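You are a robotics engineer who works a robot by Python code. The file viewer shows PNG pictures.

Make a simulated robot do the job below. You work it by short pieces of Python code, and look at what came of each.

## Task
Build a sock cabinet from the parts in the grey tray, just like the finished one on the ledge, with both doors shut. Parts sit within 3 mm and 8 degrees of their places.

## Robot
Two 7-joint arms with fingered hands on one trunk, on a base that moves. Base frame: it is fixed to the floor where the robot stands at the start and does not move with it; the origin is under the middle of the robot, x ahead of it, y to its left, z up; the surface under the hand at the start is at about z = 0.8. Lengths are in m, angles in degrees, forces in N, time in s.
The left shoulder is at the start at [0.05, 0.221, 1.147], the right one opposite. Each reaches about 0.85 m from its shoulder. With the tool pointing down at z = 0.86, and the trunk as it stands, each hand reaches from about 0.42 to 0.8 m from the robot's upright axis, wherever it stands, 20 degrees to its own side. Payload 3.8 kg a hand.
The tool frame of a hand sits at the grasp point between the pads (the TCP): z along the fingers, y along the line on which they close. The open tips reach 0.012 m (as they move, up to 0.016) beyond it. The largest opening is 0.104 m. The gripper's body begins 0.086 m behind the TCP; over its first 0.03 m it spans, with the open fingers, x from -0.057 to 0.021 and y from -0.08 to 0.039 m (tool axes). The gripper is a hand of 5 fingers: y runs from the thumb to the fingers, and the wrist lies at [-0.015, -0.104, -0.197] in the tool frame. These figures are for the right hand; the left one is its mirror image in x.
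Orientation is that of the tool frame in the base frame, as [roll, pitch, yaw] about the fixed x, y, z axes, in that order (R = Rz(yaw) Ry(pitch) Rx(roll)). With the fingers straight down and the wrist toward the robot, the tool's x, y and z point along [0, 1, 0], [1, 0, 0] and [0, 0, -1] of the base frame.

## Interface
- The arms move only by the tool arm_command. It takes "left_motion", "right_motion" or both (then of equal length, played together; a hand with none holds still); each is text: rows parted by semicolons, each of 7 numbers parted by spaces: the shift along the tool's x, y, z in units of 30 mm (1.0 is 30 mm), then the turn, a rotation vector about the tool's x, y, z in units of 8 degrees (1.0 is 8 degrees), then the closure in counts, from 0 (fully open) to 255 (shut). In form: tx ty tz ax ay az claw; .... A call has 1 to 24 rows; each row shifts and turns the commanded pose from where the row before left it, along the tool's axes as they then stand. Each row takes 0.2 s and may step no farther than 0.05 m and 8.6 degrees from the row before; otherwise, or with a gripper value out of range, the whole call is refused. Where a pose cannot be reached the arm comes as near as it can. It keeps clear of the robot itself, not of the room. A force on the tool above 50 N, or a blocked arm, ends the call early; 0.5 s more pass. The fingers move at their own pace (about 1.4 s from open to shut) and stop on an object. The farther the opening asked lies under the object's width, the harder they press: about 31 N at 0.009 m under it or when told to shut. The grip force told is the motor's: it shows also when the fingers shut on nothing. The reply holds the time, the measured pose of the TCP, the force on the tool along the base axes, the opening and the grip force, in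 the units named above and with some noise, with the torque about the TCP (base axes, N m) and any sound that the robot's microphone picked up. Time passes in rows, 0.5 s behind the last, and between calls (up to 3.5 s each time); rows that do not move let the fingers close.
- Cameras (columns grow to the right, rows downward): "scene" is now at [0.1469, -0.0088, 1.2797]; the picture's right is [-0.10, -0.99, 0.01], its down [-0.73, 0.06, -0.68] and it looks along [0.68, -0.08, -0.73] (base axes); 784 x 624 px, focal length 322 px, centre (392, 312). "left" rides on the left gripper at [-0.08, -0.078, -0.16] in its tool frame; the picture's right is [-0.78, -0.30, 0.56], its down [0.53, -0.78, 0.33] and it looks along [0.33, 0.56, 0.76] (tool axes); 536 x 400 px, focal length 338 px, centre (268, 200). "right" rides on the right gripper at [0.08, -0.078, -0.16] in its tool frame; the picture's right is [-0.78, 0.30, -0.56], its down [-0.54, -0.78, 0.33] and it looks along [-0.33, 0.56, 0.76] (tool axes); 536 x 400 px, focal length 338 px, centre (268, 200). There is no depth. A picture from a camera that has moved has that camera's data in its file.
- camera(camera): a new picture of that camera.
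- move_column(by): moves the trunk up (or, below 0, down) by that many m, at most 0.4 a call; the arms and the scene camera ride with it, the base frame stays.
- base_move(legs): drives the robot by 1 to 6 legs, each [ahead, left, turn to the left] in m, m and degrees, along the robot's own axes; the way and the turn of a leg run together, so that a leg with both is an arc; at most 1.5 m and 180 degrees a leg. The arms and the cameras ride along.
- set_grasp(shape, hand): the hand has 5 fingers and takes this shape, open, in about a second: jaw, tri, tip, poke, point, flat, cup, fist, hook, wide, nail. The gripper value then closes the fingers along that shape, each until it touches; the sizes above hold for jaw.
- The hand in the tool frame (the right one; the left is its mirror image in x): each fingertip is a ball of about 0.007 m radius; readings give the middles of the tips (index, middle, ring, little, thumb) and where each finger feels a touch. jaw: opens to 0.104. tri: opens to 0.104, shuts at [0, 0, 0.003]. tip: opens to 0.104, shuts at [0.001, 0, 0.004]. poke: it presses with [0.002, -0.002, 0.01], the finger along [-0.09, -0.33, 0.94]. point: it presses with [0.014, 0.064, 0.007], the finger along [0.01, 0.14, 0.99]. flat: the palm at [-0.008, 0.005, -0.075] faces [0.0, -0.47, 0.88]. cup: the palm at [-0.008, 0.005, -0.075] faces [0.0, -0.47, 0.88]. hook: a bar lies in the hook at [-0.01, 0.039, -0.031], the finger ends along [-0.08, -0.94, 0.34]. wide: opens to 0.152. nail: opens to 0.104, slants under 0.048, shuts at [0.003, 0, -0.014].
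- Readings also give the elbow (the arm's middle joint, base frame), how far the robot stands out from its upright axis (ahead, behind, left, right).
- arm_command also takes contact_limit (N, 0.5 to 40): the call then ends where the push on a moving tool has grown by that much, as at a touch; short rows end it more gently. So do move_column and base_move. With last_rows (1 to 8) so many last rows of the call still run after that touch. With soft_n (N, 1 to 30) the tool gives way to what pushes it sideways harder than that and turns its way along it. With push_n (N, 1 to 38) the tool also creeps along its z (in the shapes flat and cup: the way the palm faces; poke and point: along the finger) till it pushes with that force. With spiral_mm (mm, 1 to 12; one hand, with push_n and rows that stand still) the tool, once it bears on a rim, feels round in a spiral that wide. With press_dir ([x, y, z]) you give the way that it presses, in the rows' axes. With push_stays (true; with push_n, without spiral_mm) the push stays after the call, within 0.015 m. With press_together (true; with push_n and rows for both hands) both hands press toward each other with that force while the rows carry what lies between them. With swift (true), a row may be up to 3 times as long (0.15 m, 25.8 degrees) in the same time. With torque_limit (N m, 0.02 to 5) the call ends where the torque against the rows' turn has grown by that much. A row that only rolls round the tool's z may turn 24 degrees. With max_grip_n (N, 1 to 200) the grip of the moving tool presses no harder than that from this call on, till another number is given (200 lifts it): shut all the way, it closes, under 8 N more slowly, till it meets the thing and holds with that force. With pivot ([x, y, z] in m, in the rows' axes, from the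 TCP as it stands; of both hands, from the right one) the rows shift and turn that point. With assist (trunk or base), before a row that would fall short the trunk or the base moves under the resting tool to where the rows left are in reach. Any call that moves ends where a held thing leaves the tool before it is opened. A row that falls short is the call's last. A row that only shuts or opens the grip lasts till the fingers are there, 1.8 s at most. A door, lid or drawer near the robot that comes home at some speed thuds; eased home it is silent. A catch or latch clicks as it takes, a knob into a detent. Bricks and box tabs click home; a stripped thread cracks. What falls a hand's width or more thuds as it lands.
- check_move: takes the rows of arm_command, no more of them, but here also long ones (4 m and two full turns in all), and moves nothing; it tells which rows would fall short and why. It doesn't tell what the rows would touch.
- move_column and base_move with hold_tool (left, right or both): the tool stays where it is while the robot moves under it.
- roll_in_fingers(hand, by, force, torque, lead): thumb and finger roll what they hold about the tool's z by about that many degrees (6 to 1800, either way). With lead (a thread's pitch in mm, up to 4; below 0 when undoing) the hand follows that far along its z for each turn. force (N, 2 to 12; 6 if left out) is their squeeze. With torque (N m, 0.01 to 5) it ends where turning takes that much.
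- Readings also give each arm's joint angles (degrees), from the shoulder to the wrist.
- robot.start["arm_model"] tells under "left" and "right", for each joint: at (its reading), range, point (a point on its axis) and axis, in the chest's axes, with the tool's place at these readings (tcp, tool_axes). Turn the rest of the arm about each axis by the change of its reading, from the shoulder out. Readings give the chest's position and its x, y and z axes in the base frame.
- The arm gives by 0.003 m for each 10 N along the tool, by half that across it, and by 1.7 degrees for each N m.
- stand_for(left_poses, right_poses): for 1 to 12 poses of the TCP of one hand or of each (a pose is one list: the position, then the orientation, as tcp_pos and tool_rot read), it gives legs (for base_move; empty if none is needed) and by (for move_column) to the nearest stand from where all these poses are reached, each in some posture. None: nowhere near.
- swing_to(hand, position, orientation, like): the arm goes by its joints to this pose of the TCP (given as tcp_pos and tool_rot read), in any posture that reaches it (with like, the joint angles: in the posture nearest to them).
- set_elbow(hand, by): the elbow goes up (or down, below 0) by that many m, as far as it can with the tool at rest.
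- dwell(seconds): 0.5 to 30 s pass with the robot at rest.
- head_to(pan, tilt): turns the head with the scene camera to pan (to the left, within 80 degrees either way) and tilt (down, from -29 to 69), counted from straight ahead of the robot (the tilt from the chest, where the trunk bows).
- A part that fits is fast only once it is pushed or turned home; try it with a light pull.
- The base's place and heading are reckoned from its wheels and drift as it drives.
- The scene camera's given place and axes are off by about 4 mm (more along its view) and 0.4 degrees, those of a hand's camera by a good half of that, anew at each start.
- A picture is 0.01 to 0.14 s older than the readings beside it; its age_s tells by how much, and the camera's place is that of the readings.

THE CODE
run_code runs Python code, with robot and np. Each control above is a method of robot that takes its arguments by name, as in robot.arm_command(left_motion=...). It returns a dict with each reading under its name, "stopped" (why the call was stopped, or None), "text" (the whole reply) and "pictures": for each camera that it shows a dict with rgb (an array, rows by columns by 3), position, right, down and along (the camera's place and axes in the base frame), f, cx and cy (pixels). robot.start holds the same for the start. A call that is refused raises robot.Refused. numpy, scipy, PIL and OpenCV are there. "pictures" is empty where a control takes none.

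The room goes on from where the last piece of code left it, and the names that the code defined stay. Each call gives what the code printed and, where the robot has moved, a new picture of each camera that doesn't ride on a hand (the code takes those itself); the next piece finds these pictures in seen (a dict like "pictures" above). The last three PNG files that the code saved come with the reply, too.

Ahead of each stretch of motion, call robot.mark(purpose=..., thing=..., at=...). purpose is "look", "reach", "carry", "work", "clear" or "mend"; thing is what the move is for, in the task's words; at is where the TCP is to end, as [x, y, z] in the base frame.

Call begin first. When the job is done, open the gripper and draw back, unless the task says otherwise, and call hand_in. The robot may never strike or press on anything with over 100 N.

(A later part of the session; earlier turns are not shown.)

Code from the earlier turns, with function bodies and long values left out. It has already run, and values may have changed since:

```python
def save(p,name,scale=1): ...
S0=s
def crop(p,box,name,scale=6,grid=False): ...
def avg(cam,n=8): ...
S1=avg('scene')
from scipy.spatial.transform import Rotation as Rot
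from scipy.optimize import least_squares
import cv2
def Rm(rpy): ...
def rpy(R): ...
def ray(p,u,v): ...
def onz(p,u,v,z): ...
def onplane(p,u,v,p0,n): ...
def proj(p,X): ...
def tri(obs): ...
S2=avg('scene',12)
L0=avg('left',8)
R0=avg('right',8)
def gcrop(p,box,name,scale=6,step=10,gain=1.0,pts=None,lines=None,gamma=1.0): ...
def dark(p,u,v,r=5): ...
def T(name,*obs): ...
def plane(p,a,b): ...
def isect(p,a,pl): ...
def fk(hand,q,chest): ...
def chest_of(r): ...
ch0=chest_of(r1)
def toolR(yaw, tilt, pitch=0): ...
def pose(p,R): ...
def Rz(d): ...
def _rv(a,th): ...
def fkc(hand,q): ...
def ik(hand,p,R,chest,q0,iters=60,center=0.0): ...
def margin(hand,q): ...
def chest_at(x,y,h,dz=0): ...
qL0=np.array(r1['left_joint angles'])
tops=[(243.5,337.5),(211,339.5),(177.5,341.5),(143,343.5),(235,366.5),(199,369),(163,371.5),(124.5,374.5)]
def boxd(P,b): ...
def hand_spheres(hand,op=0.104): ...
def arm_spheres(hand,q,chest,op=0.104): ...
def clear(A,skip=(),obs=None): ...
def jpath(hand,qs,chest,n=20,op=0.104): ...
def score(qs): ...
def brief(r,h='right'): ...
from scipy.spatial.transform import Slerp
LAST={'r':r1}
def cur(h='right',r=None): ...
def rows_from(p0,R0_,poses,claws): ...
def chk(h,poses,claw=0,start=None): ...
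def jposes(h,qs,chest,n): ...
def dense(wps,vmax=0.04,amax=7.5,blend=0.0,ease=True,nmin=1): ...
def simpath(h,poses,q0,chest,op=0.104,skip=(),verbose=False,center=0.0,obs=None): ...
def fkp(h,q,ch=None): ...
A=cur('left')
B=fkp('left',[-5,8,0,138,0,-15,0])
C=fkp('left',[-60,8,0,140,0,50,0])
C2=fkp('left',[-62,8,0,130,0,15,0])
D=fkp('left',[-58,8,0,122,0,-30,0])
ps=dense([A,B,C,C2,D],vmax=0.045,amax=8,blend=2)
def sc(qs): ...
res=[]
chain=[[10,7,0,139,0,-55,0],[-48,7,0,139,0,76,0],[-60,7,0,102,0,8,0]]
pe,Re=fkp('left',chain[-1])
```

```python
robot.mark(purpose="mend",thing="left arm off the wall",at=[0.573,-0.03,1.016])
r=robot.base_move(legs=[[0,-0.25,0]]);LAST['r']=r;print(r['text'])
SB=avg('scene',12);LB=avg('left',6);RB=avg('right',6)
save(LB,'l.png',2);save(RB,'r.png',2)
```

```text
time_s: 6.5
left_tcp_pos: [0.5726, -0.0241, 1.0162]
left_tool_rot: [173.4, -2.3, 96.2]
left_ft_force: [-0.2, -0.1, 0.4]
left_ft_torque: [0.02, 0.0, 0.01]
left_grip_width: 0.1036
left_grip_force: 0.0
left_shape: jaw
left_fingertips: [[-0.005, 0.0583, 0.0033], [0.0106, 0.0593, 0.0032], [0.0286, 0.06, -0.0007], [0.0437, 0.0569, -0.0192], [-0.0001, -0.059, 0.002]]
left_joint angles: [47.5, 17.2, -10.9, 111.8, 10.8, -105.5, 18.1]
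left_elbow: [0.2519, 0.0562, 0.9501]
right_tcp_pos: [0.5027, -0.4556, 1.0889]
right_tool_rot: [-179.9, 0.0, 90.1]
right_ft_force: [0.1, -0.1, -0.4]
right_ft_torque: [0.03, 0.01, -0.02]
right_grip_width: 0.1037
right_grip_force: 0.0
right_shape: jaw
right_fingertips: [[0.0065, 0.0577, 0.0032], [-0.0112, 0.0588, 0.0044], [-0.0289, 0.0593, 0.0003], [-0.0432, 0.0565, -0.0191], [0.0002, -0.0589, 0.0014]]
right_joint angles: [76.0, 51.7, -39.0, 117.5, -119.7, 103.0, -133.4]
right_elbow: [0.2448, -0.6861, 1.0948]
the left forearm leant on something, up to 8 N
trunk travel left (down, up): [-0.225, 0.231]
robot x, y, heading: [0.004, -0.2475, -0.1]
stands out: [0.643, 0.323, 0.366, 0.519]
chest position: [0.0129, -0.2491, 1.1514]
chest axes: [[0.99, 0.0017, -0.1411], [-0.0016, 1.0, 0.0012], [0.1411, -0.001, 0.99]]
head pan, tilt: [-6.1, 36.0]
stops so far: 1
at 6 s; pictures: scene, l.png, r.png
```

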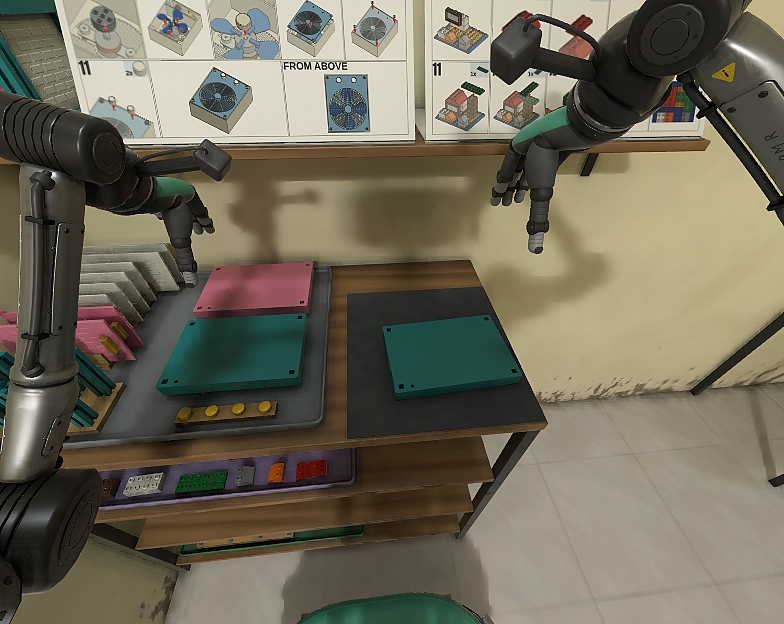

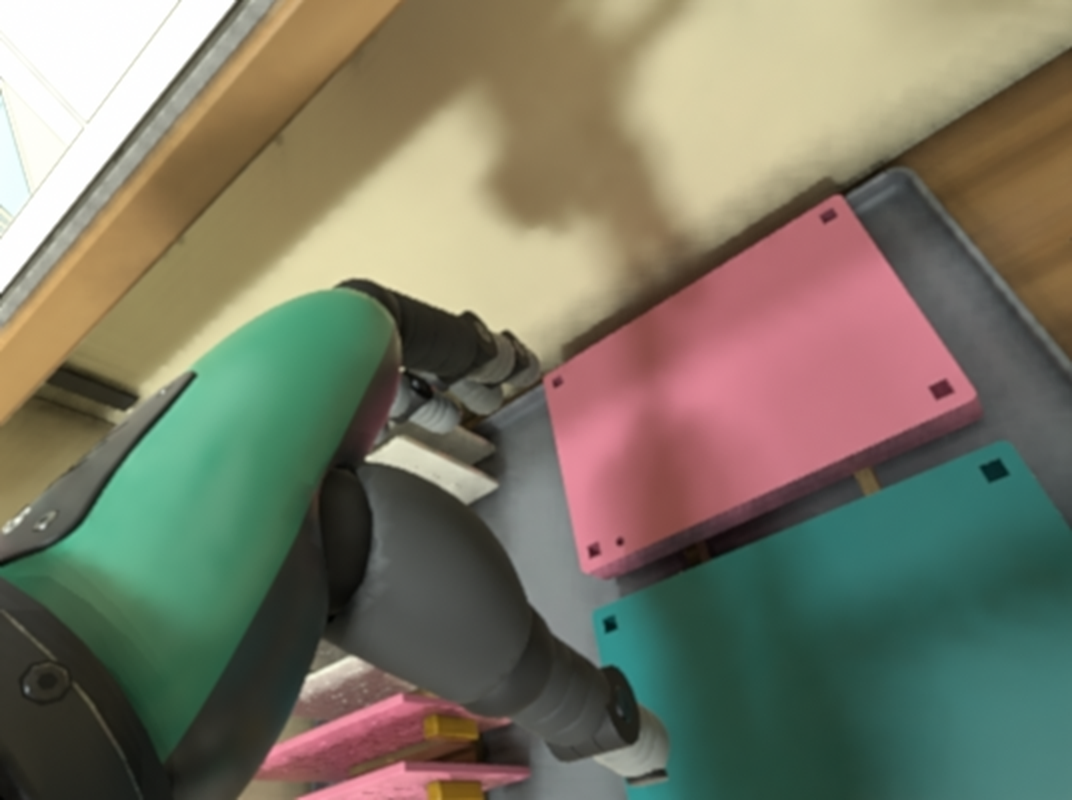

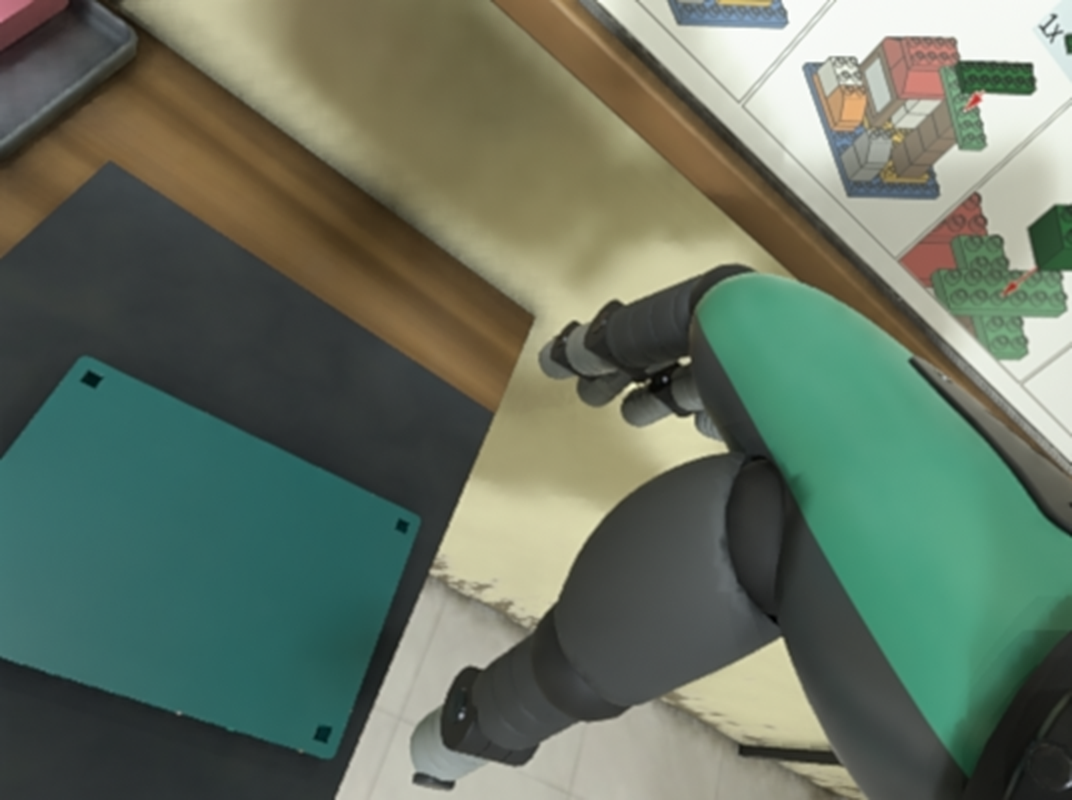

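```python
chB=chest_of(LAST['r']);qL=np.array(LAST['r']['left_joint angles'])
A=cur('left')
for nm,ch in dict(a=[[5,14,0,128,0,-25,0],[-25,14,0,132,0,40,0],[-52,14,0,132,0,75,0],[-56,12,0,100,0,50,0],[-50,10,0,80,0,10,0]],
                  b=[[5,20,0,125,0,-20,0],[-30,20,0,130,0,55,0],[-50,16,0,122,0,80,0],[-52,12,0,90,0,50,0],[-40,8,0,65,0,10,0]]).items():
    w=[A]+[fkp('left',q,chB) for q in ch]
    print(nm,[p.round(3) for p,R in w])
    ps=dense(w,vmax=0.045,amax=8,blend=2);print(len(ps),simpath('left',ps,qL,chB,verbose=(nm=='a')))
    print(chk('left',ps[1::2]+[ps[-1]]))
```

```text
a [array([ 0.573, -0.024,  1.016]), array([ 0.575, -0.018,  1.019]), array([ 0.413, -0.07 ,  1.044]), array([ 0.26 , -0.07 ,  1.007]), array([ 0.187, -0.023,  0.658]), array([0.004, 0.03 , 0.448])]
[ 0.573 -0.024  1.016] [  46.   18.  -11.  113.   11. -104.   18.] 0.0 [0.247 0.056 0.944] {'ledge': 0.029}
[ 0.573 -0.023  1.017] [ 42.  19. -11. 117.   9. -98.  17.] 0.0 [0.231 0.063 0.933] {'ledge': 0.03}
[ 0.573 -0.022  1.017] [ 36.  21. -10. 122.   8. -90.  17.] 0.0 [0.207 0.073 0.918] {'ledge': 0.027}
[ 0.573 -0.022  1.017] [ 30.  23.  -9. 126.   5. -80.  17.] 0.0 [0.18  0.082 0.906] {'ledge': 0.027}
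[ 0.574 -0.021  1.018] [ 24.  24.  -8. 129.   3. -69.  17.] 0.0 [0.152 0.09  0.897] {'ledge': 0.031}
[ 0.574 -0.02   1.018] [ 17.  26.  -7. 130.  -1. -57.  18.] 0.0 [0.123 0.095 0.89 ] {'ledge': 0.036}
[ 0.574 -0.019  1.018] [ 12.  26.  -6. 130.  -5. -45.  19.] 0.0 [0.097 0.096 0.884] {}
[ 0.572 -0.019  1.019] [  6.  24.  -4. 130. -10. -32.  20.] 0.0 [0.073 0.091 0.879] {}
[ 0.555 -0.024  1.022] [ -0.  21.  -2. 130. -16. -19.  21.] 0.0 [0.042 0.076 0.872] {}
[ 0.525 -0.034  1.027] [ -8.  16.   1. 133. -19.  -5.  21.] 0.0 [0.004 0.052 0.868] {}
[ 0.493 -0.044  1.032] [-14.  10.   3. 134. -21.   9.  21.] 0.0 [-0.029  0.025  0.869] {}
[ 0.462 -0.055  1.036] [-19.   6.   4. 133. -21.  23.  19.] 0.0 [-0.055  0.003  0.875] {}
[ 0.43  -0.064  1.04 ] [-23.   3.   4. 133. -20.  35.  18.] 0.0 [-0.075 -0.012  0.882] {}
[ 0.393 -0.07   1.038] [-29.   1.   4. 133. -18.  46.  17.] 0.0 [-0.1   -0.021  0.895] {}
[ 0.35  -0.07   1.029] [-37.  -1.   5. 134. -16.  56.  16.] 0.0 [-0.133 -0.028  0.918] {}
[ 0.307 -0.07   1.018] [-44.  -2.   5. 133. -14.  66.  15.] 0.0 [-0.161 -0.033  0.944] {}
[ 0.271 -0.069  1.001] [-50.  -2.   5. 132. -13.  74.  15.] 0.0 [-0.181 -0.035  0.968] {}
[ 0.252 -0.065  0.968] [-55.  -2.   6. 129. -13.  77.  15.] 0.0 [-0.194 -0.035  0.986] {}
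[ 0.243 -0.059  0.924] [-57.  -2.   7. 125. -13.  76.  14.] 0.0 [-0.201 -0.034  0.997] {}
[ 0.233 -0.053  0.881] [-58.  -2.   8. 120. -14.  74.  14.] 0.0 [-0.204 -0.033  1.003] {}
[ 0.224 -0.047  0.838] [-59.  -2.   8. 116. -15.  71.  14.] 0.0 [-0.206 -0.032  1.006] {}
[ 0.215 -0.041  0.794] [-59.  -1.   9. 112. -16.  67.  14.] 0.0 [-0.206 -0.031  1.006] {}
[ 0.206 -0.035  0.751] [-58.  -1.   9. 108. -17.  63.  14.] 0.0 [-0.204 -0.029  1.003] {}
[ 0.197 -0.03   0.707] [-57.  -1.   9. 105. -18.  58.  14.] 0.0 [-0.201 -0.027  0.997] {}
[ 0.185 -0.023  0.666] [-56.  -0.   9. 101. -19.  53.  14.] 0.0 [-0.198 -0.025  0.993] {}
[ 0.164 -0.016  0.631] [-56.   0.   9.  99. -20.  48.  14.] 0.0 [-0.199 -0.023  0.994] {}
[ 0.137 -0.008  0.601] [-57.   0.   9.  97. -21.  42.  15.] 0.0 [-0.201 -0.021  0.998] {}
[ 0.11  -0.001  0.57 ] [-57.   1.   9.  95. -22.  36.  16.] 0.0 [-0.202 -0.018  0.999] {}
[0.084 0.007 0.539] [-57.   2.   8.  92. -23.  30.  16.] 0.0 [-0.2   -0.015  0.996] {}
[0.057 0.015 0.508] [-55.   3.   8.  89. -24.  24.  18.] 0.0 [-0.196 -0.009  0.99 ] {}
[0.03  0.022 0.478] [-53.   4.   6.  85. -24.  17.  19.] 0.0 [-0.189 -0.003  0.98 ] {}
[0.01  0.028 0.455] [-51.   5.   5.  81. -25.  12.  20.] 0.0 [-0.181  0.002  0.971] {}
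[0.004 0.03  0.448] [-50.   6.   4.  80. -25.  11.  20.] 0.0 [-0.178  0.004  0.967] {}
33 ({'ledge': 0.027}, 'err', np.float64(0.0), 'margin', 7, array([-50.,   6.,   4.,  80., -25.,  11.,  20.]))
every row is in reach
b [array([ 0.573, -0.024,  1.016]), array([ 0.583, -0.005,  1.014]), array([ 0.366, -0.082,  1.035]), array([ 0.254, -0.062,  0.95 ]), array([ 0.163, -0.005,  0.603]), array([-0.008,  0.034,  0.397])]
34 ({'ledge': 0.025, 'poster': 0.05}, 'err', np.float64(0.0), 'margin', 10, array([-40.,   6.,   3.,  65., -15.,  10.,  12.]))
every row is in reach
at 6 s; pictures: scene
```

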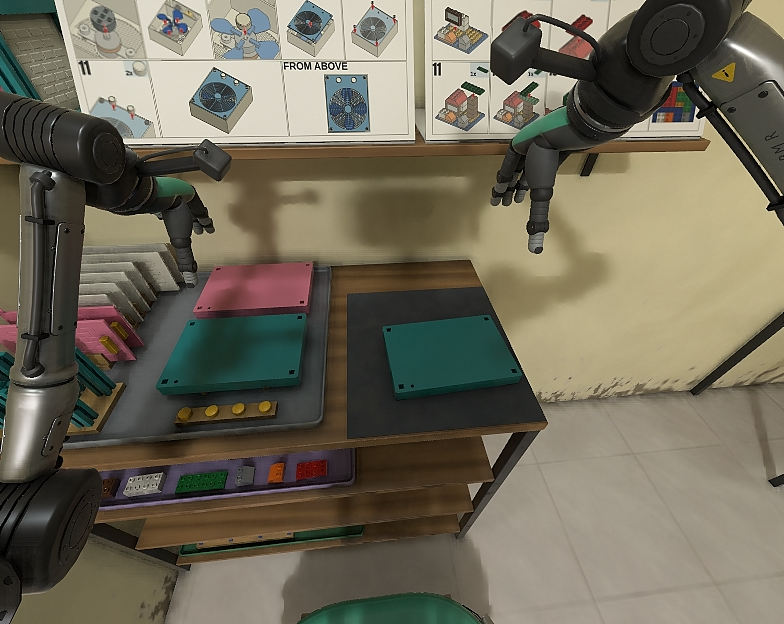

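```python
ch=[[3,14,0,126,0,-27,0],[-25,14,0,132,0,40,0],[-52,14,0,132,0,75,0],[-56,10,0,100,0,50,0],[-48,7,0,85,0,10,0]]
w=[A]+[fkp('left',q,chB) for q in ch]
ps=dense(w,vmax=0.047,amax=8.2,blend=2);print(len(ps),simpath('left',ps,qL,chB));print(chk('left',ps[1::2]+[ps[-1]]))
robot.mark(purpose="clear",thing="left arm away from the parts in the grey tray",at=[float(x) for x in ps[-1][0]])
r=robot.arm_command(left_motion=rows_from(*A,ps[:17],0));LAST['r']=r;brief(r,'left');print(r['left_elbow'],ps[16][0])
if r['stopped'] is None and r['left_elbow'][1]<0.2:
    print(chk('left',ps[17:],start=ps[16]))
    r=robot.arm_command(left_motion=rows_from(*ps[16],ps[17:],0));LAST['r']=r;print(r['text'])
```

```text
32 ({'ledge': 0.03}, 'err', np.float64(0.0), 'margin', 7, array([-48.,   3.,   4.,  85., -23.,  11.,  19.]))
every row is in reach
t 10.4 stop None | left [0.2689, -0.0695, 0.9998] [73.4, -7.2, 78.7] F [0.3, 0.6, -0.1] w 0.1036 g 0.1 q [-51.6, 11.8, 0.7, 132.1, -1.8, 72.1, 1.5]
[-0.1822, 0.031, 0.9774] [ 0.2709 -0.0692  1.0004]
every row is in reach
time_s: 13.9
left_tcp_pos: [0.0689, 0.0017, 0.4651]
left_tool_rot: [178.3, -3.7, 84.5]
left_ft_force: [1.3, -1.0, 0.1]
left_ft_torque: [0.0, 0.01, -0.02]
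left_grip_width: 0.1036
left_grip_force: 0.0
left_shape: jaw
left_fingertips: [[-0.005, 0.0583, 0.0033], [0.0106, 0.0593, 0.0032], [0.0286, 0.06, -0.0007], [0.0437, 0.0569, -0.0192], [-0.0001, -0.059, 0.002]]
left_joint angles: [-48.4, 8.3, -1.5, 85.7, 10.0, 10.0, -8.5]
left_elbow: [-0.1714, 0.0172, 0.9635]
right_tcp_pos: [0.5025, -0.4539, 1.0892]
right_tool_rot: [180.0, 0.0, 90.1]
right_ft_force: [-1.0, -0.1, -0.1]
right_ft_torque: [0.01, 0.01, 0.0]
right_grip_width: 0.1037
right_grip_force: 0.0
right_shape: jaw
right_fingertips: [[0.0065, 0.0577, 0.0032], [-0.0112, 0.0588, 0.0044], [-0.0289, 0.0593, 0.0003], [-0.0432, 0.0565, -0.0191], [0.0002, -0.0589, 0.0014]]
right_joint angles: [76.2, 51.7, -38.9, 117.5, -119.6, 103.1, -133.4]
right_elbow: [0.2433, -0.6856, 1.0938]
left joints allow a turn about the tool's z of: [120.0, -20.0]
trunk travel left (down, up): [-0.225, 0.231]
robot x, y, heading: [0.004, -0.2471, -0.1]
stands out: [0.577, 0.323, 0.335, 0.518]
chest position: [0.0131, -0.2464, 1.1499]
chest axes: [[0.9898, 0.0017, -0.1423], [-0.0018, 1.0, -0.0001], [0.1423, 0.0003, 0.9898]]
head pan, tilt: [-6.1, 36.0]
stops so far: 1
at 14 s; pictures: scene
```

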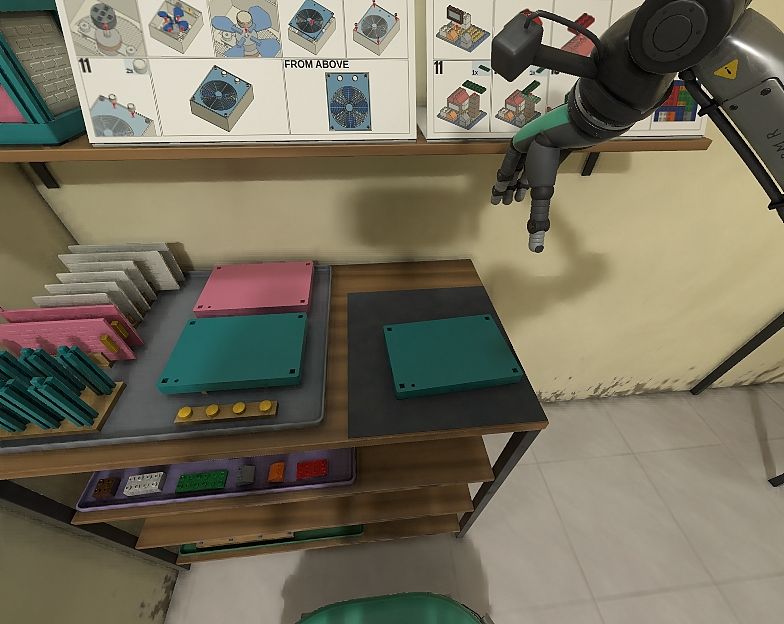

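```python
SB2=avg('scene',12);RB2=avg('right',6)
def virt(st,p,R):
    x,y,h=LAST['r']['robot x, y, heading']
    Rr=Rz(h)@Rz(st[2]).T
    return np.array([x,y,0])+Rr@(np.array(p)-[st[0],st[1],st[3] if len(st)>3 else 0]),Rr@R
def vchk(st,wps,claw=150):
    return chk('right',[virt(st,p,R) for p,R in wps],claw)
for st in [(0,0,0),(0,0.01,8),(0.0,-0.03,12),(-0.03,0,10),(0.03,0,0)]:
    print('== stand',st)
    for tilt in (35,):
        for px,py in ((0.431,0.169),(0.431,0.31),(0.484,0.31)):
            print(px,py,vchk(st,[([0.47,0,1.03],toolR(0,20)),([px,py,0.97],toolR(0,tilt)),([px,py,0.90],toolR(0,tilt))])[:230])
        for px,py in ((0.441,-0.3146),(0.57,-0.306),(0.582,-0.505),(0.453,-0.513)):
            print(px,py,vchk(st,[([0.47,0,1.03],toolR(0,20)),([0.47,0.17,0.97],toolR(0,tilt)),([0.5,-0.1,1.0],toolR(-50,tilt)),([px,py,0.97],toolR(-86,tilt)),([px,py,0.905],toolR(-86,tilt)),([px,py,1.06],toolR(-86,tilt))])[:230])
```

```text
== stand (0, 0, 0)
0.431 0.169 every row is in reach
0.431 0.31 every row is in reach
0.484 0.31 every row is in reach
0.441 -0.3146 every row is in reach
0.57 -0.306 every row is in reach
0.582 -0.505 every row is in reach
0.453 -0.513 every row is in reach
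== stand (0, 0.01, 8)
0.431 0.169 every row is in reach
0.431 0.31 every row is in reach
0.484 0.31 every row is in reach
0.441 -0.3146 right hand would fall short: row 4, 5, 6 (row 4: joint 4 at its end (1 is at the shoulder); short by 0.144 m and 23.0 degrees; the last pose is in reach with the trunk moved by -0.1 m; with assist the robot looks for a place from 
0.57 -0.306 every row is in reach
0.582 -0.505 every row is in reach
0.453 -0.513 right hand would fall short: row 4 (row 4: joint 4 at its end (1 is at the shoulder); short by 0.301 m and 26.0 degrees; another posture of the arm reaches the last pose; with assist the robot looks for a place from which the rows
== stand (0.0, -0.03, 12)
0.431 0.169 every row is in reach
0.431 0.31 every row is in reach
0.484 0.31 every row is in reach
0.441 -0.3146 right hand would fall short: row 4, 5, 6 (row 4: joint 4 at its end (1 is at the shoulder); short by 0.153 m and 25.0 degrees; the last pose is in reach with the trunk moved by -0.1 m; with assist the robot looks for a place from 
0.57 -0.306 every row is in reach
0.582 -0.505 every row is in reach
0.453 -0.513 right hand would fall short: row 4, 5, 6 (row 4: joint 4 at its end (1 is at the shoulder); short by 0.337 m and 29.0 degrees; another posture of the arm reaches the last pose; with assist the robot looks for a place from which th
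== stand (-0.03, 0, 10)
0.431 0.169 every row is in reach
0.431 0.31 every row is in reach
0.484 0.31 every row is in reach
0.441 -0.3146 every row is in reach
0.57 -0.306 every row is in reach
0.582 -0.505 every row is in reach
0.453 -0.513 every row is in reach
== stand (0.03, 0, 0)
0.431 0.169 every row is in reach
0.431 0.31 every row is in reach
0.484 0.31 every row is in reach
0.441 -0.3146 right hand would fall short: row 4, 5, 6 (row 4: joint 4 at its end (1 is at the shoulder); short by 0.123 m and 19.0 degrees; the last pose is in reach with the trunk moved by -0.1 m; with assist the robot looks for a place from 
0.57 -0.306 every row is in reach
0.582 -0.505 every row is in reach
0.453 -0.513 right hand would fall short: row 4 (row 4: joint 4 at its end (1 is at the shoulder); short by 0.29 m and 25.0 degrees; another posture of the arm reaches the last pose; with assist the robot looks for a place from which the rows
at 14 s; pictures: scene
```

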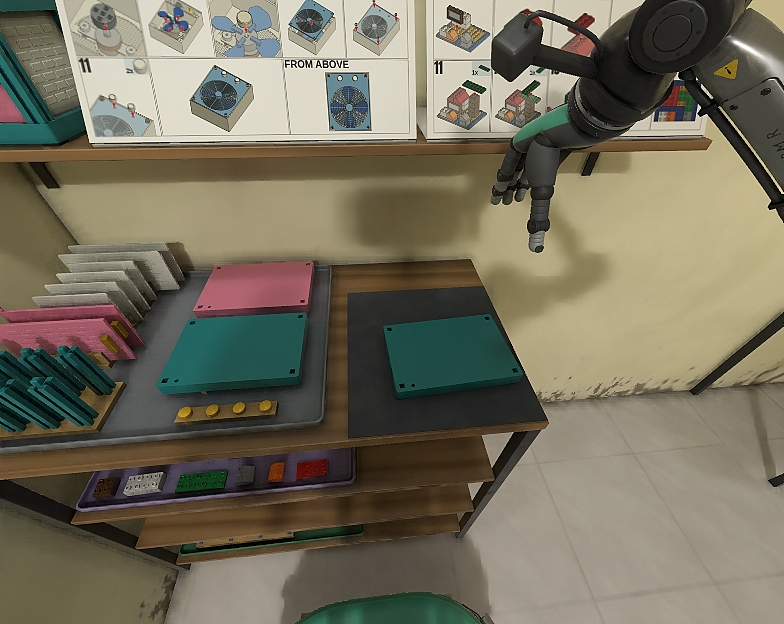

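```python
st=(-0.015,-0.018,0)
for px,py in ((0.431,0.31),(0.484,0.31)):
    print(px,py,vchk(st,[([0.47,0,1.03],toolR(0,20)),([px,py,0.97],toolR(0,40)),([px,py,0.895],toolR(0,40))])[:230])
x,y,h=LAST['r']['robot x, y, heading']
robot.mark(purpose="reach",thing="post in the grey tray",at=[0.431,0.169,0.897])
d=Rz(h).T@np.array([st[0]-x,st[1]-y,0])
r=robot.base_move(legs=[[float(d[0]),float(d[1]),-h]]);LAST['r']=r;print(r['stopped'],r['robot x, y, heading'],r['chest position'])
r=robot.set_grasp(shape='tri',hand='right');LAST['r']=r;print(r['text'])
SA=avg('scene',12);RA=avg('right',6);save(RA,'r.png',2)
gcrop(SA,(440,0,700,280),'a.png',4,step=20)
```

```text
0.431 0.31 every row is in reach
0.484 0.31 every row is in reach
None [-0.0184, -0.0128, 0.0] [-0.0099, -0.013, 1.1515]
time_s: 17.4
left_tcp_pos: [0.0465, 0.2364, 0.4663]
left_tool_rot: [178.3, -3.8, 84.7]
left_ft_force: [-1.0, -0.1, -0.4]
left_ft_torque: [0.0, -0.02, 0.02]
left_grip_width: 0.1036
left_grip_force: 0.0
left_shape: jaw
left_fingertips: [[-0.005, 0.0583, 0.0033], [0.0106, 0.0593, 0.0032], [0.0286, 0.06, -0.0007], [0.0437, 0.0569, -0.0192], [-0.0001, -0.059, 0.002]]
left_joint angles: [-48.4, 8.3, -1.5, 85.6, 10.0, 10.0, -8.5]
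left_elbow: [-0.1941, 0.2476, 0.9627]
right_tcp_pos: [0.4818, -0.2176, 1.089]
right_tool_rot: [180.0, -0.1, 90.3]
right_ft_force: [-0.9, 0.9, -0.5]
right_ft_torque: [-0.04, 0.02, -0.02]
right_grip_width: 0.1023
right_grip_force: 0.0
right_shape: tri
right_fingertips: [[0.0086, 0.0572, 0.0027], [-0.0092, 0.0601, 0.0042], [-0.0252, -0.0062, -0.0495], [-0.0375, -0.0093, -0.0557], [0.0002, -0.0589, 0.0014]]
right_joint angles: [76.2, 51.7, -38.9, 117.5, -119.6, 103.1, -133.4]
right_elbow: [0.2202, -0.451, 1.0945]
trunk travel left (down, up): [-0.224, 0.232]
robot x, y, heading: [-0.0184, -0.0128, 0.0]
stands out: [0.577, 0.341, 0.315, 0.518]
chest position: [-0.0083, -0.014, 1.1514]
chest axes: [[0.9898, 0.005, -0.1421], [-0.005, 1.0, 0.0], [0.1421, 0.0007, 0.9898]]
head pan, tilt: [-6.1, 36.0]
stops so far: 1
at 17 s; pictures: scene, r.png, a.png
```

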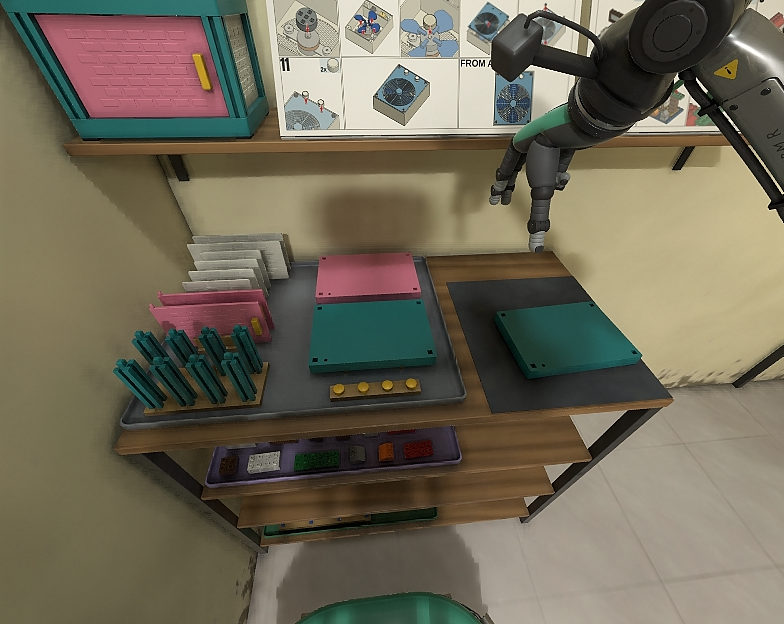

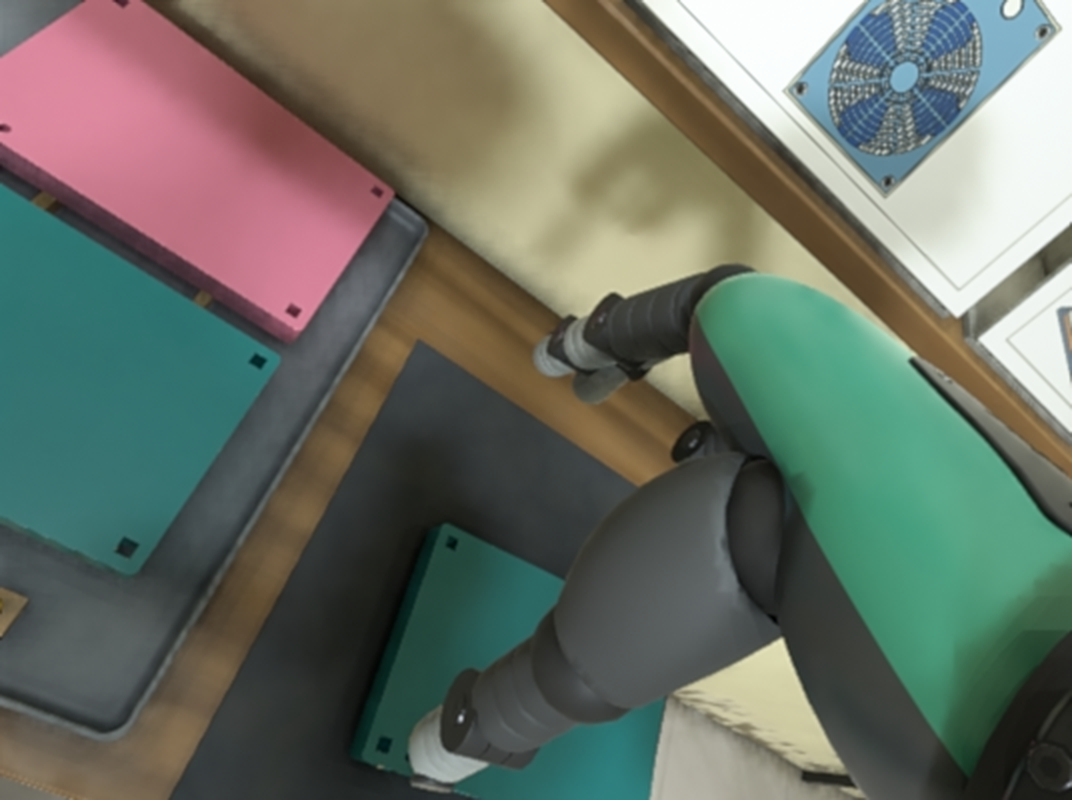

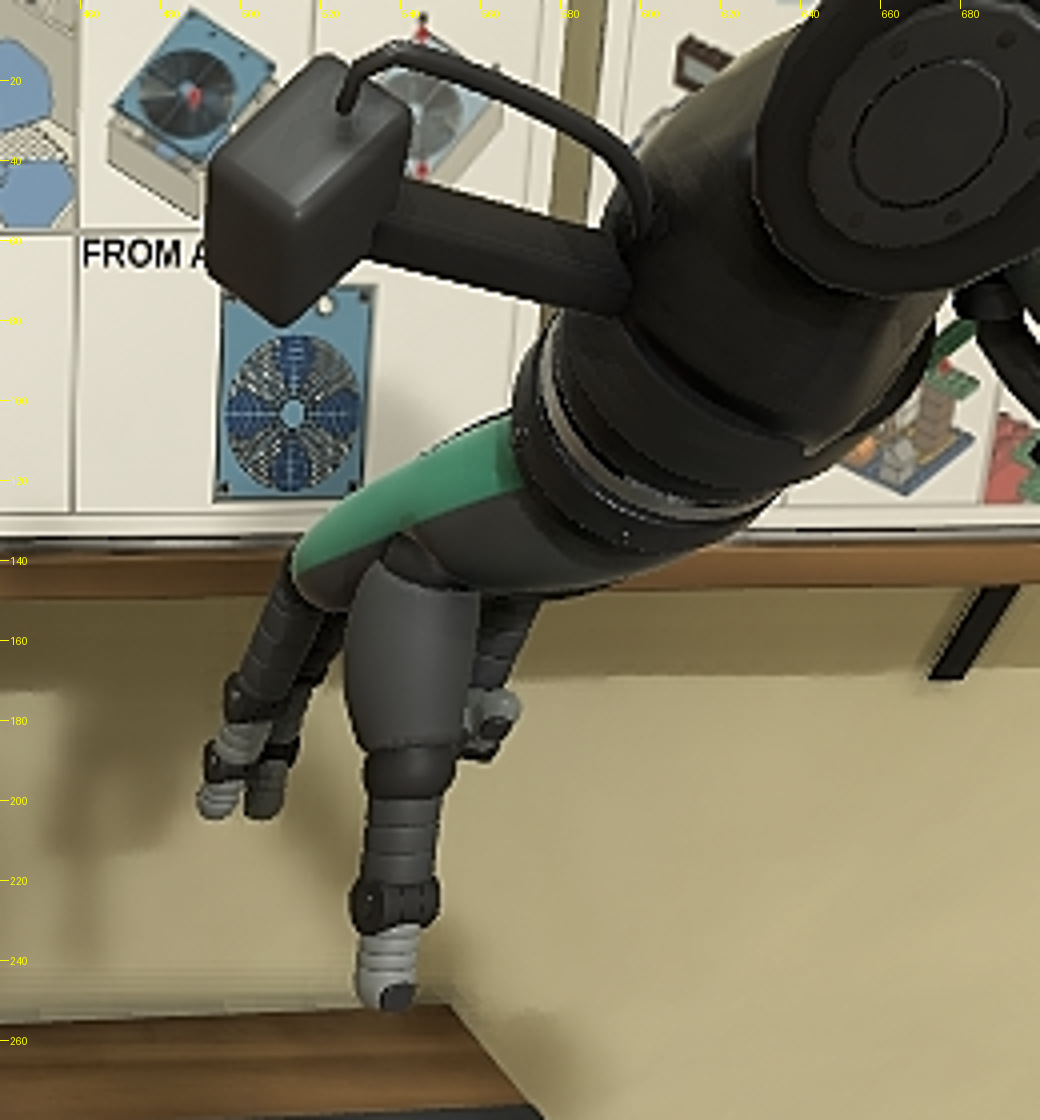

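```python
def rv(v): return Rot.from_rotvec(v).as_matrix()
def camR(p):
    M=np.array([p['right'],p['down'],p['along']]).T;U,_,Vt=np.linalg.svd(M);return U@Vt
def corr(p,e,stand=None):
    """picture p with mount error e (t3,r3 in camera axes) and stand error (x,y,yaw rad): returns corrected picture"""
    R=camR(p);pos=np.array(p['position'])+R@e[:3];R=R@rv(e[3:6])
    if stand is not None:
        Z=rv([0,0,stand[2]]);pos=Z@pos+[stand[0],stand[1],0];R=Z@R
    q=dict(p);q.update(position=pos,right=R[:,0],down=R[:,1],along=R[:,2]);return q
def blob(p,X,size=0.009):
    """centre of a dark hole near the projection of X"""
    u,v=proj(p,X)[0];a=np.asarray(p['rgb']).astype(float)
    dist=np.dot(np.array(X)-p['position'],p['along'])
    if dist<0.05: return None
    s=size*p['f']/dist;r=int(np.ceil(s*0.8+2));Hh,W=a.shape[:2]
    g=a.sum(2);rs=r+3
    if not(rs<u<W-rs-1 and rs<v<Hh-rs-1): return None
    u0,v0=int(u),int(v)
    w=cv2.GaussianBlur(g[v0-rs:v0+rs+1,u0-rs:u0+rs+1],(0,0),max(0.7,s/4));k=rs-max(3,int(s*0.7));k=max(k,0)
    ww=w[k:2*rs+1-k,k:2*rs+1-k];iy,ix=np.unravel_index(ww.argmin(),ww.shape);u0+=ix+k-rs;v0+=iy+k-rs
    for it in range(2):
        if not(r<u0<W-r-1 and r<v0<Hh-r-1): return None
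        w=g[v0-r:v0+r+1,u0-r:u0+r+1];bg=np.percentile(w,62);mn=np.percentile(w,4)
        if mn>0.75*bg: return None
        m=np.clip(((bg-w)/(bg-mn)-0.25)/0.5,0,1)
        n,lab=cv2.connectedComponents((m>0).astype(np.uint8),connectivity=4)
        c=cv2.GaussianBlur(w,(0,0),1.0)[r-2:r+3,r-2:r+3];iy,ix=np.unravel_index(c.argmin(),c.shape);k=lab[iy+r-2,ix+r-2]
        if k==0: return None
        m=m*(lab==k)
        yy,xx=np.mgrid[v0-r:v0+r+1,u0-r:u0+r+1];uu=(m*xx).sum()/m.sum();vv=(m*yy).sum()/m.sum();u0,v0=int(round(uu)),int(round(vv))
    if m[0].max()>0.5 or m[-1].max()>0.5 or m[:,0].max()>0.5 or m[:,-1].max()>0.5: return None
    return uu+0.5,vv+0.5
PL0=dict(base=[0.5117,-0.41,0.824,0.064],teal=[0.538,-0.036,0.843,0.0],pink=[0.708,-0.036,0.843,0.0]);DIM0=[0.128,0.198,0.0185,0.0]
def holes(pl,dim):
    a,b,hy,hx=dim;L=np.array([[-a/2,b/2,0],[-a/2,-b/2,0],[a/2,b/2,0],[a/2,-b/2,0],[-a/2+hx,b/2-hy,0]])
    return np.array(pl[:3])+L@rv([0,0,pl[3]]).T   # FL FR BL BR hinge
PICS=[('scene',0,S0),('scene',0,S2),('scene',0,S1),('left',0,L0),('right',0,R0),('scene',1,SB),('scene',1,SB2),('left',1,LB),('right',1,RB),('right',1,RB2),('scene',2,SA),('right',2,RA)]
OB=[]
for i,(c,st_,p) in enumerate(PICS):
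    for k,pl in PL0.items():
        for j,X in enumerate(holes(pl,DIM0)):
            uv=blob(p,X,0.009 if j<4 else 0.006)
            if uv is not None: OB.append((i,k,j,uv))
print(len(OB))
def unpack(x):
    E=dict(scene=x[0:6],right=x[6:12],left=x[12:18]);PL=dict(base=x[18:22],teal=x[22:26],pink=x[26:30]);dim=x[30:34]
    ST={2:np.zeros(3),0:x[34:37],1:x[37:40]};return E,PL,dim,ST
def resid(x,ret=False):
    E,PL,dim,ST=unpack(x);ps=[corr(p,E[c],ST[s]) for c,s,p in PICS];Hs={k:holes(PL[k],dim) for k in PL}
    r=np.array([proj(ps[i],Hs[k][j])[0]-uv for i,k,j,uv in OB])
    if ret: return r
    pr=[E['scene'][:3]/0.003,E['scene'][3:]/0.005,E['right'][:3]/0.0018,E['right'][3:]/0.003,E['left'][:3]/0.0018,E['left'][3:]/0.003,ST[0]/0.01,ST[1]/0.01,[(PL['teal'][2]-PL['pink'][2])/0.0002]]
    return np.r_[r.ravel()/0.25,np.concatenate(pr)]
x0=np.r_[np.zeros(18),PL0['base'],PL0['teal'],PL0['pink'],DIM0,np.zeros(6)]
sol=least_squares(resid,x0,loss='soft_l1',x_scale=0.001)
r=resid(sol.x,True);bad=np.linalg.norm(r,axis=1)>0.9
print([(OB[i][:3],r[i].round(1)) for i in np.where(bad)[0]])
OB=[o for o,b in zip(OB,bad) if not b]
sol=least_squares(resid,sol.x,loss='soft_l1',x_scale=0.001);r=resid(sol.x,True);print('rms',r.std(0),len(OB))
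E,PL,DIM,ST=unpack(sol.x);print(E,PL,DIM,ST,sep='\n')
C=np.linalg.inv(sol.jac.T@sol.jac);print(np.sqrt(np.diag(C)).round(4))
```

```text
106
[((11, 'base', 4), array([ 1.6, -0.2]))]
rms [0.1706 0.161 ] 105
{'scene': array([ 0.0017,  0.0009,  0.0002,  0.0013, -0.0014, -0.0039]), 'right': array([-0.0002,  0.0005,  0.0029, -0.0017,  0.    ,  0.0019]), 'left': array([-0.0008,  0.0001, -0.0012,  0.0017, -0.003 ,  0.0019])}
{'base': array([ 0.5117, -0.4046,  0.8273,  0.0696]), 'teal': array([ 0.5389, -0.0328,  0.8412,  0.0021]), 'pink': array([ 0.7109, -0.0324,  0.8412,  0.0023])}
[ 0.1281  0.1981  0.018  -0.0019]
{2: array([0., 0., 0.]), 0: array([-0.0002,  0.0024,  0.003 ]), 1: array([-0.0004,  0.001 ,  0.001 ])}
[0.0013 0.0014 0.0005 0.0013 0.001  0.0005 0.0014 0.0013 0.0012 0.002  0.0022 0.0011 0.0013 0.0013 0.0017 0.0021 0.003  0.0016 0.0018 0.0022 0.0025 0.0014
 0.0017 0.0013 0.0023 0.0014 0.0023 0.0014 0.0023 0.0014 0.0006 0.0008 0.0001 0.0002 0.0002 0.0005 0.0009 0.0003 0.0011 0.0009]
at 17 s; pictures: none, as the robot has not moved
```

```python
def claw_for(w): return int(round(255*(1-w/0.104)))
CLAW={'c':0}
def act(r):
    LAST['r']=r
    extra=[l for l in r['text'].split('\n') if not any(l.startswith(k) for k in ('time_s','left_','left joints','right_tcp','right_tool','right_ft_force','right_grip','right_shape','right_joint','right_elbow','trunk travel','robot x','stands out','chest','head pan','stops so far','right_fingertips','right_ft_torque'))]
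    brief(r)
    if extra: print('   ',' | '.join(extra))
    return r
def qnow(): return np.array(LAST['r']['right_joint angles'])
def go(wps,claw=None,vmax=0.045,amax=8.0,blend=2,skip=(),op=0.04,dry=False,minclear=0.004,start=None,nmin=1,**kw):
    s=start or cur();ps=dense([s]+list(wps),vmax,amax,blend,nmin=nmin)
    c0=CLAW['c'];c1=c0 if claw is None else claw
    sim=simpath('right',ps,qnow(),chest_of(LAST['r']),op=op,skip=skip)
    k=max(1,int(np.ceil(len(ps)/23)));ck=chk('right',ps[k-1::k]+([ps[-1]] if len(ps)%k else []),c1,start=s)
    if dry or not ck.startswith('every row') or min(list(sim[0].values())+[1])<minclear:
        print('rows',len(ps),sim,ck)
        if not dry: raise RuntimeError('path not run')
        return ps
    n=int(np.ceil(len(ps)/24));m=int(np.ceil(len(ps)/n));st_=s
    for i in range(0,len(ps),m):
        r=robot.arm_command(right_motion=rows_from(*st_,ps[i:i+m],c1),**kw);st_=ps[min(i+m,len(ps))-1];CLAW['c']=c1
        act(r)
        if r['stopped']: break
    return r
def cam(c,n=6):
    p=avg(c,n);p['read']={k:v for k,v in LAST['r'].items() if k not in('pictures','text')};p['cam']=c;return p
def cc(p): return corr(p,E[p.get('cam','scene')])
SA['cam']='scene';RA['cam']='right'
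S2c=corr(S2,E['scene'],ST[0]);L0c=corr(L0,E['left'],ST[0]);SBc=corr(SB2,E['scene'],ST[1])
for uv in tops: print(onz(S2c,*uv,0.9235))
print(tri([(S2c,243.5,337.5),(L0c,437,376)]))
Rg=toolR(0,40);g=np.array([0.431,0.171,0.893])
ps=go([([0.45,0.02,1.02],toolR(0,28)),(g-0.06*Rg[:,2],Rg)],claw=claw_for(0.032),dry=True,op=0.05)
```

```text
[0.4822 0.1723 0.9235]
[0.4822 0.2182 0.9235]
[0.4823 0.2648 0.9235]
[0.4825 0.312  0.9235]
[0.4297 0.1717 0.9235]
[0.4296 0.2183 0.9235]
[0.4296 0.2642 0.9235]
[0.4289 0.312  0.9235]
(array([0.4842, 0.1719, 0.9216]), [array([ 1. , -0.2]), array([-1.5,  1.5])])
rows 11 ({'posts': 0.014}, 'err', np.float64(0.0), 'margin', 7, array([  54.,   18.,  -62.,  116., -157.,   73.,  -89.])) every row is in reach
at 17 s; pictures: scene
```

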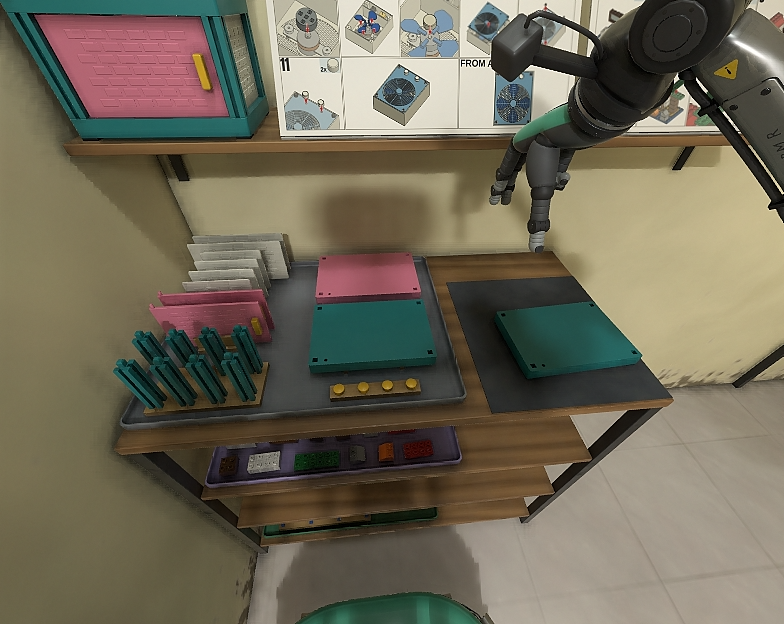

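```python
robot.mark(purpose="reach",thing="first post in the grey tray",at=[0.431,0.171,0.893])
go([([0.46,-0.03,1.01],toolR(0,25))],claw=claw_for(0.032),op=0.06)
R1=cam('right');S3=cam('scene',8)
go([(g-0.06*Rg[:,2],Rg)],op=0.035)
print(LAST['r']['right_fingertips'])
R2=cam('right');S4=cam('scene',10)
save(R1,'a.png',2);save(R2,'b.png',2);gcrop(S4,(100,220,340,430),'c.png',5,step=20,gain=1.4)
```

```text
t 19.4 stop None | right [0.46, -0.0292, 1.0093] [-179.8, -25.0, 89.9] F [0.4, 0.3, 0.9] w 0.0327 g 0.1 q [62.4, 36.3, -46.2, 124.2, -133.0, 87.4, -106.2]
    right joints allow a turn about the tool's z of: [300.0, -50.0]
t 21.2 stop None | right [0.4305, 0.1318, 0.9386] [179.7, -40.0, 90.2] F [0.6, -1.1, 0.2] w 0.0327 g 0.2 q [53.3, 18.2, -61.3, 116.6, -157.5, 72.8, -89.6]
    right joints allow a turn about the tool's z of: [310.0, -60.0]
[[0.0091, 0.0235, 0.0037], [-0.0092, 0.0239, 0.0036], [-0.0246, -0.0075, -0.0547], [-0.0366, -0.0074, -0.0622], [0.0002, -0.0241, 0.0031]]
at 21 s; pictures: scene, a.png, b.png, c.png
```

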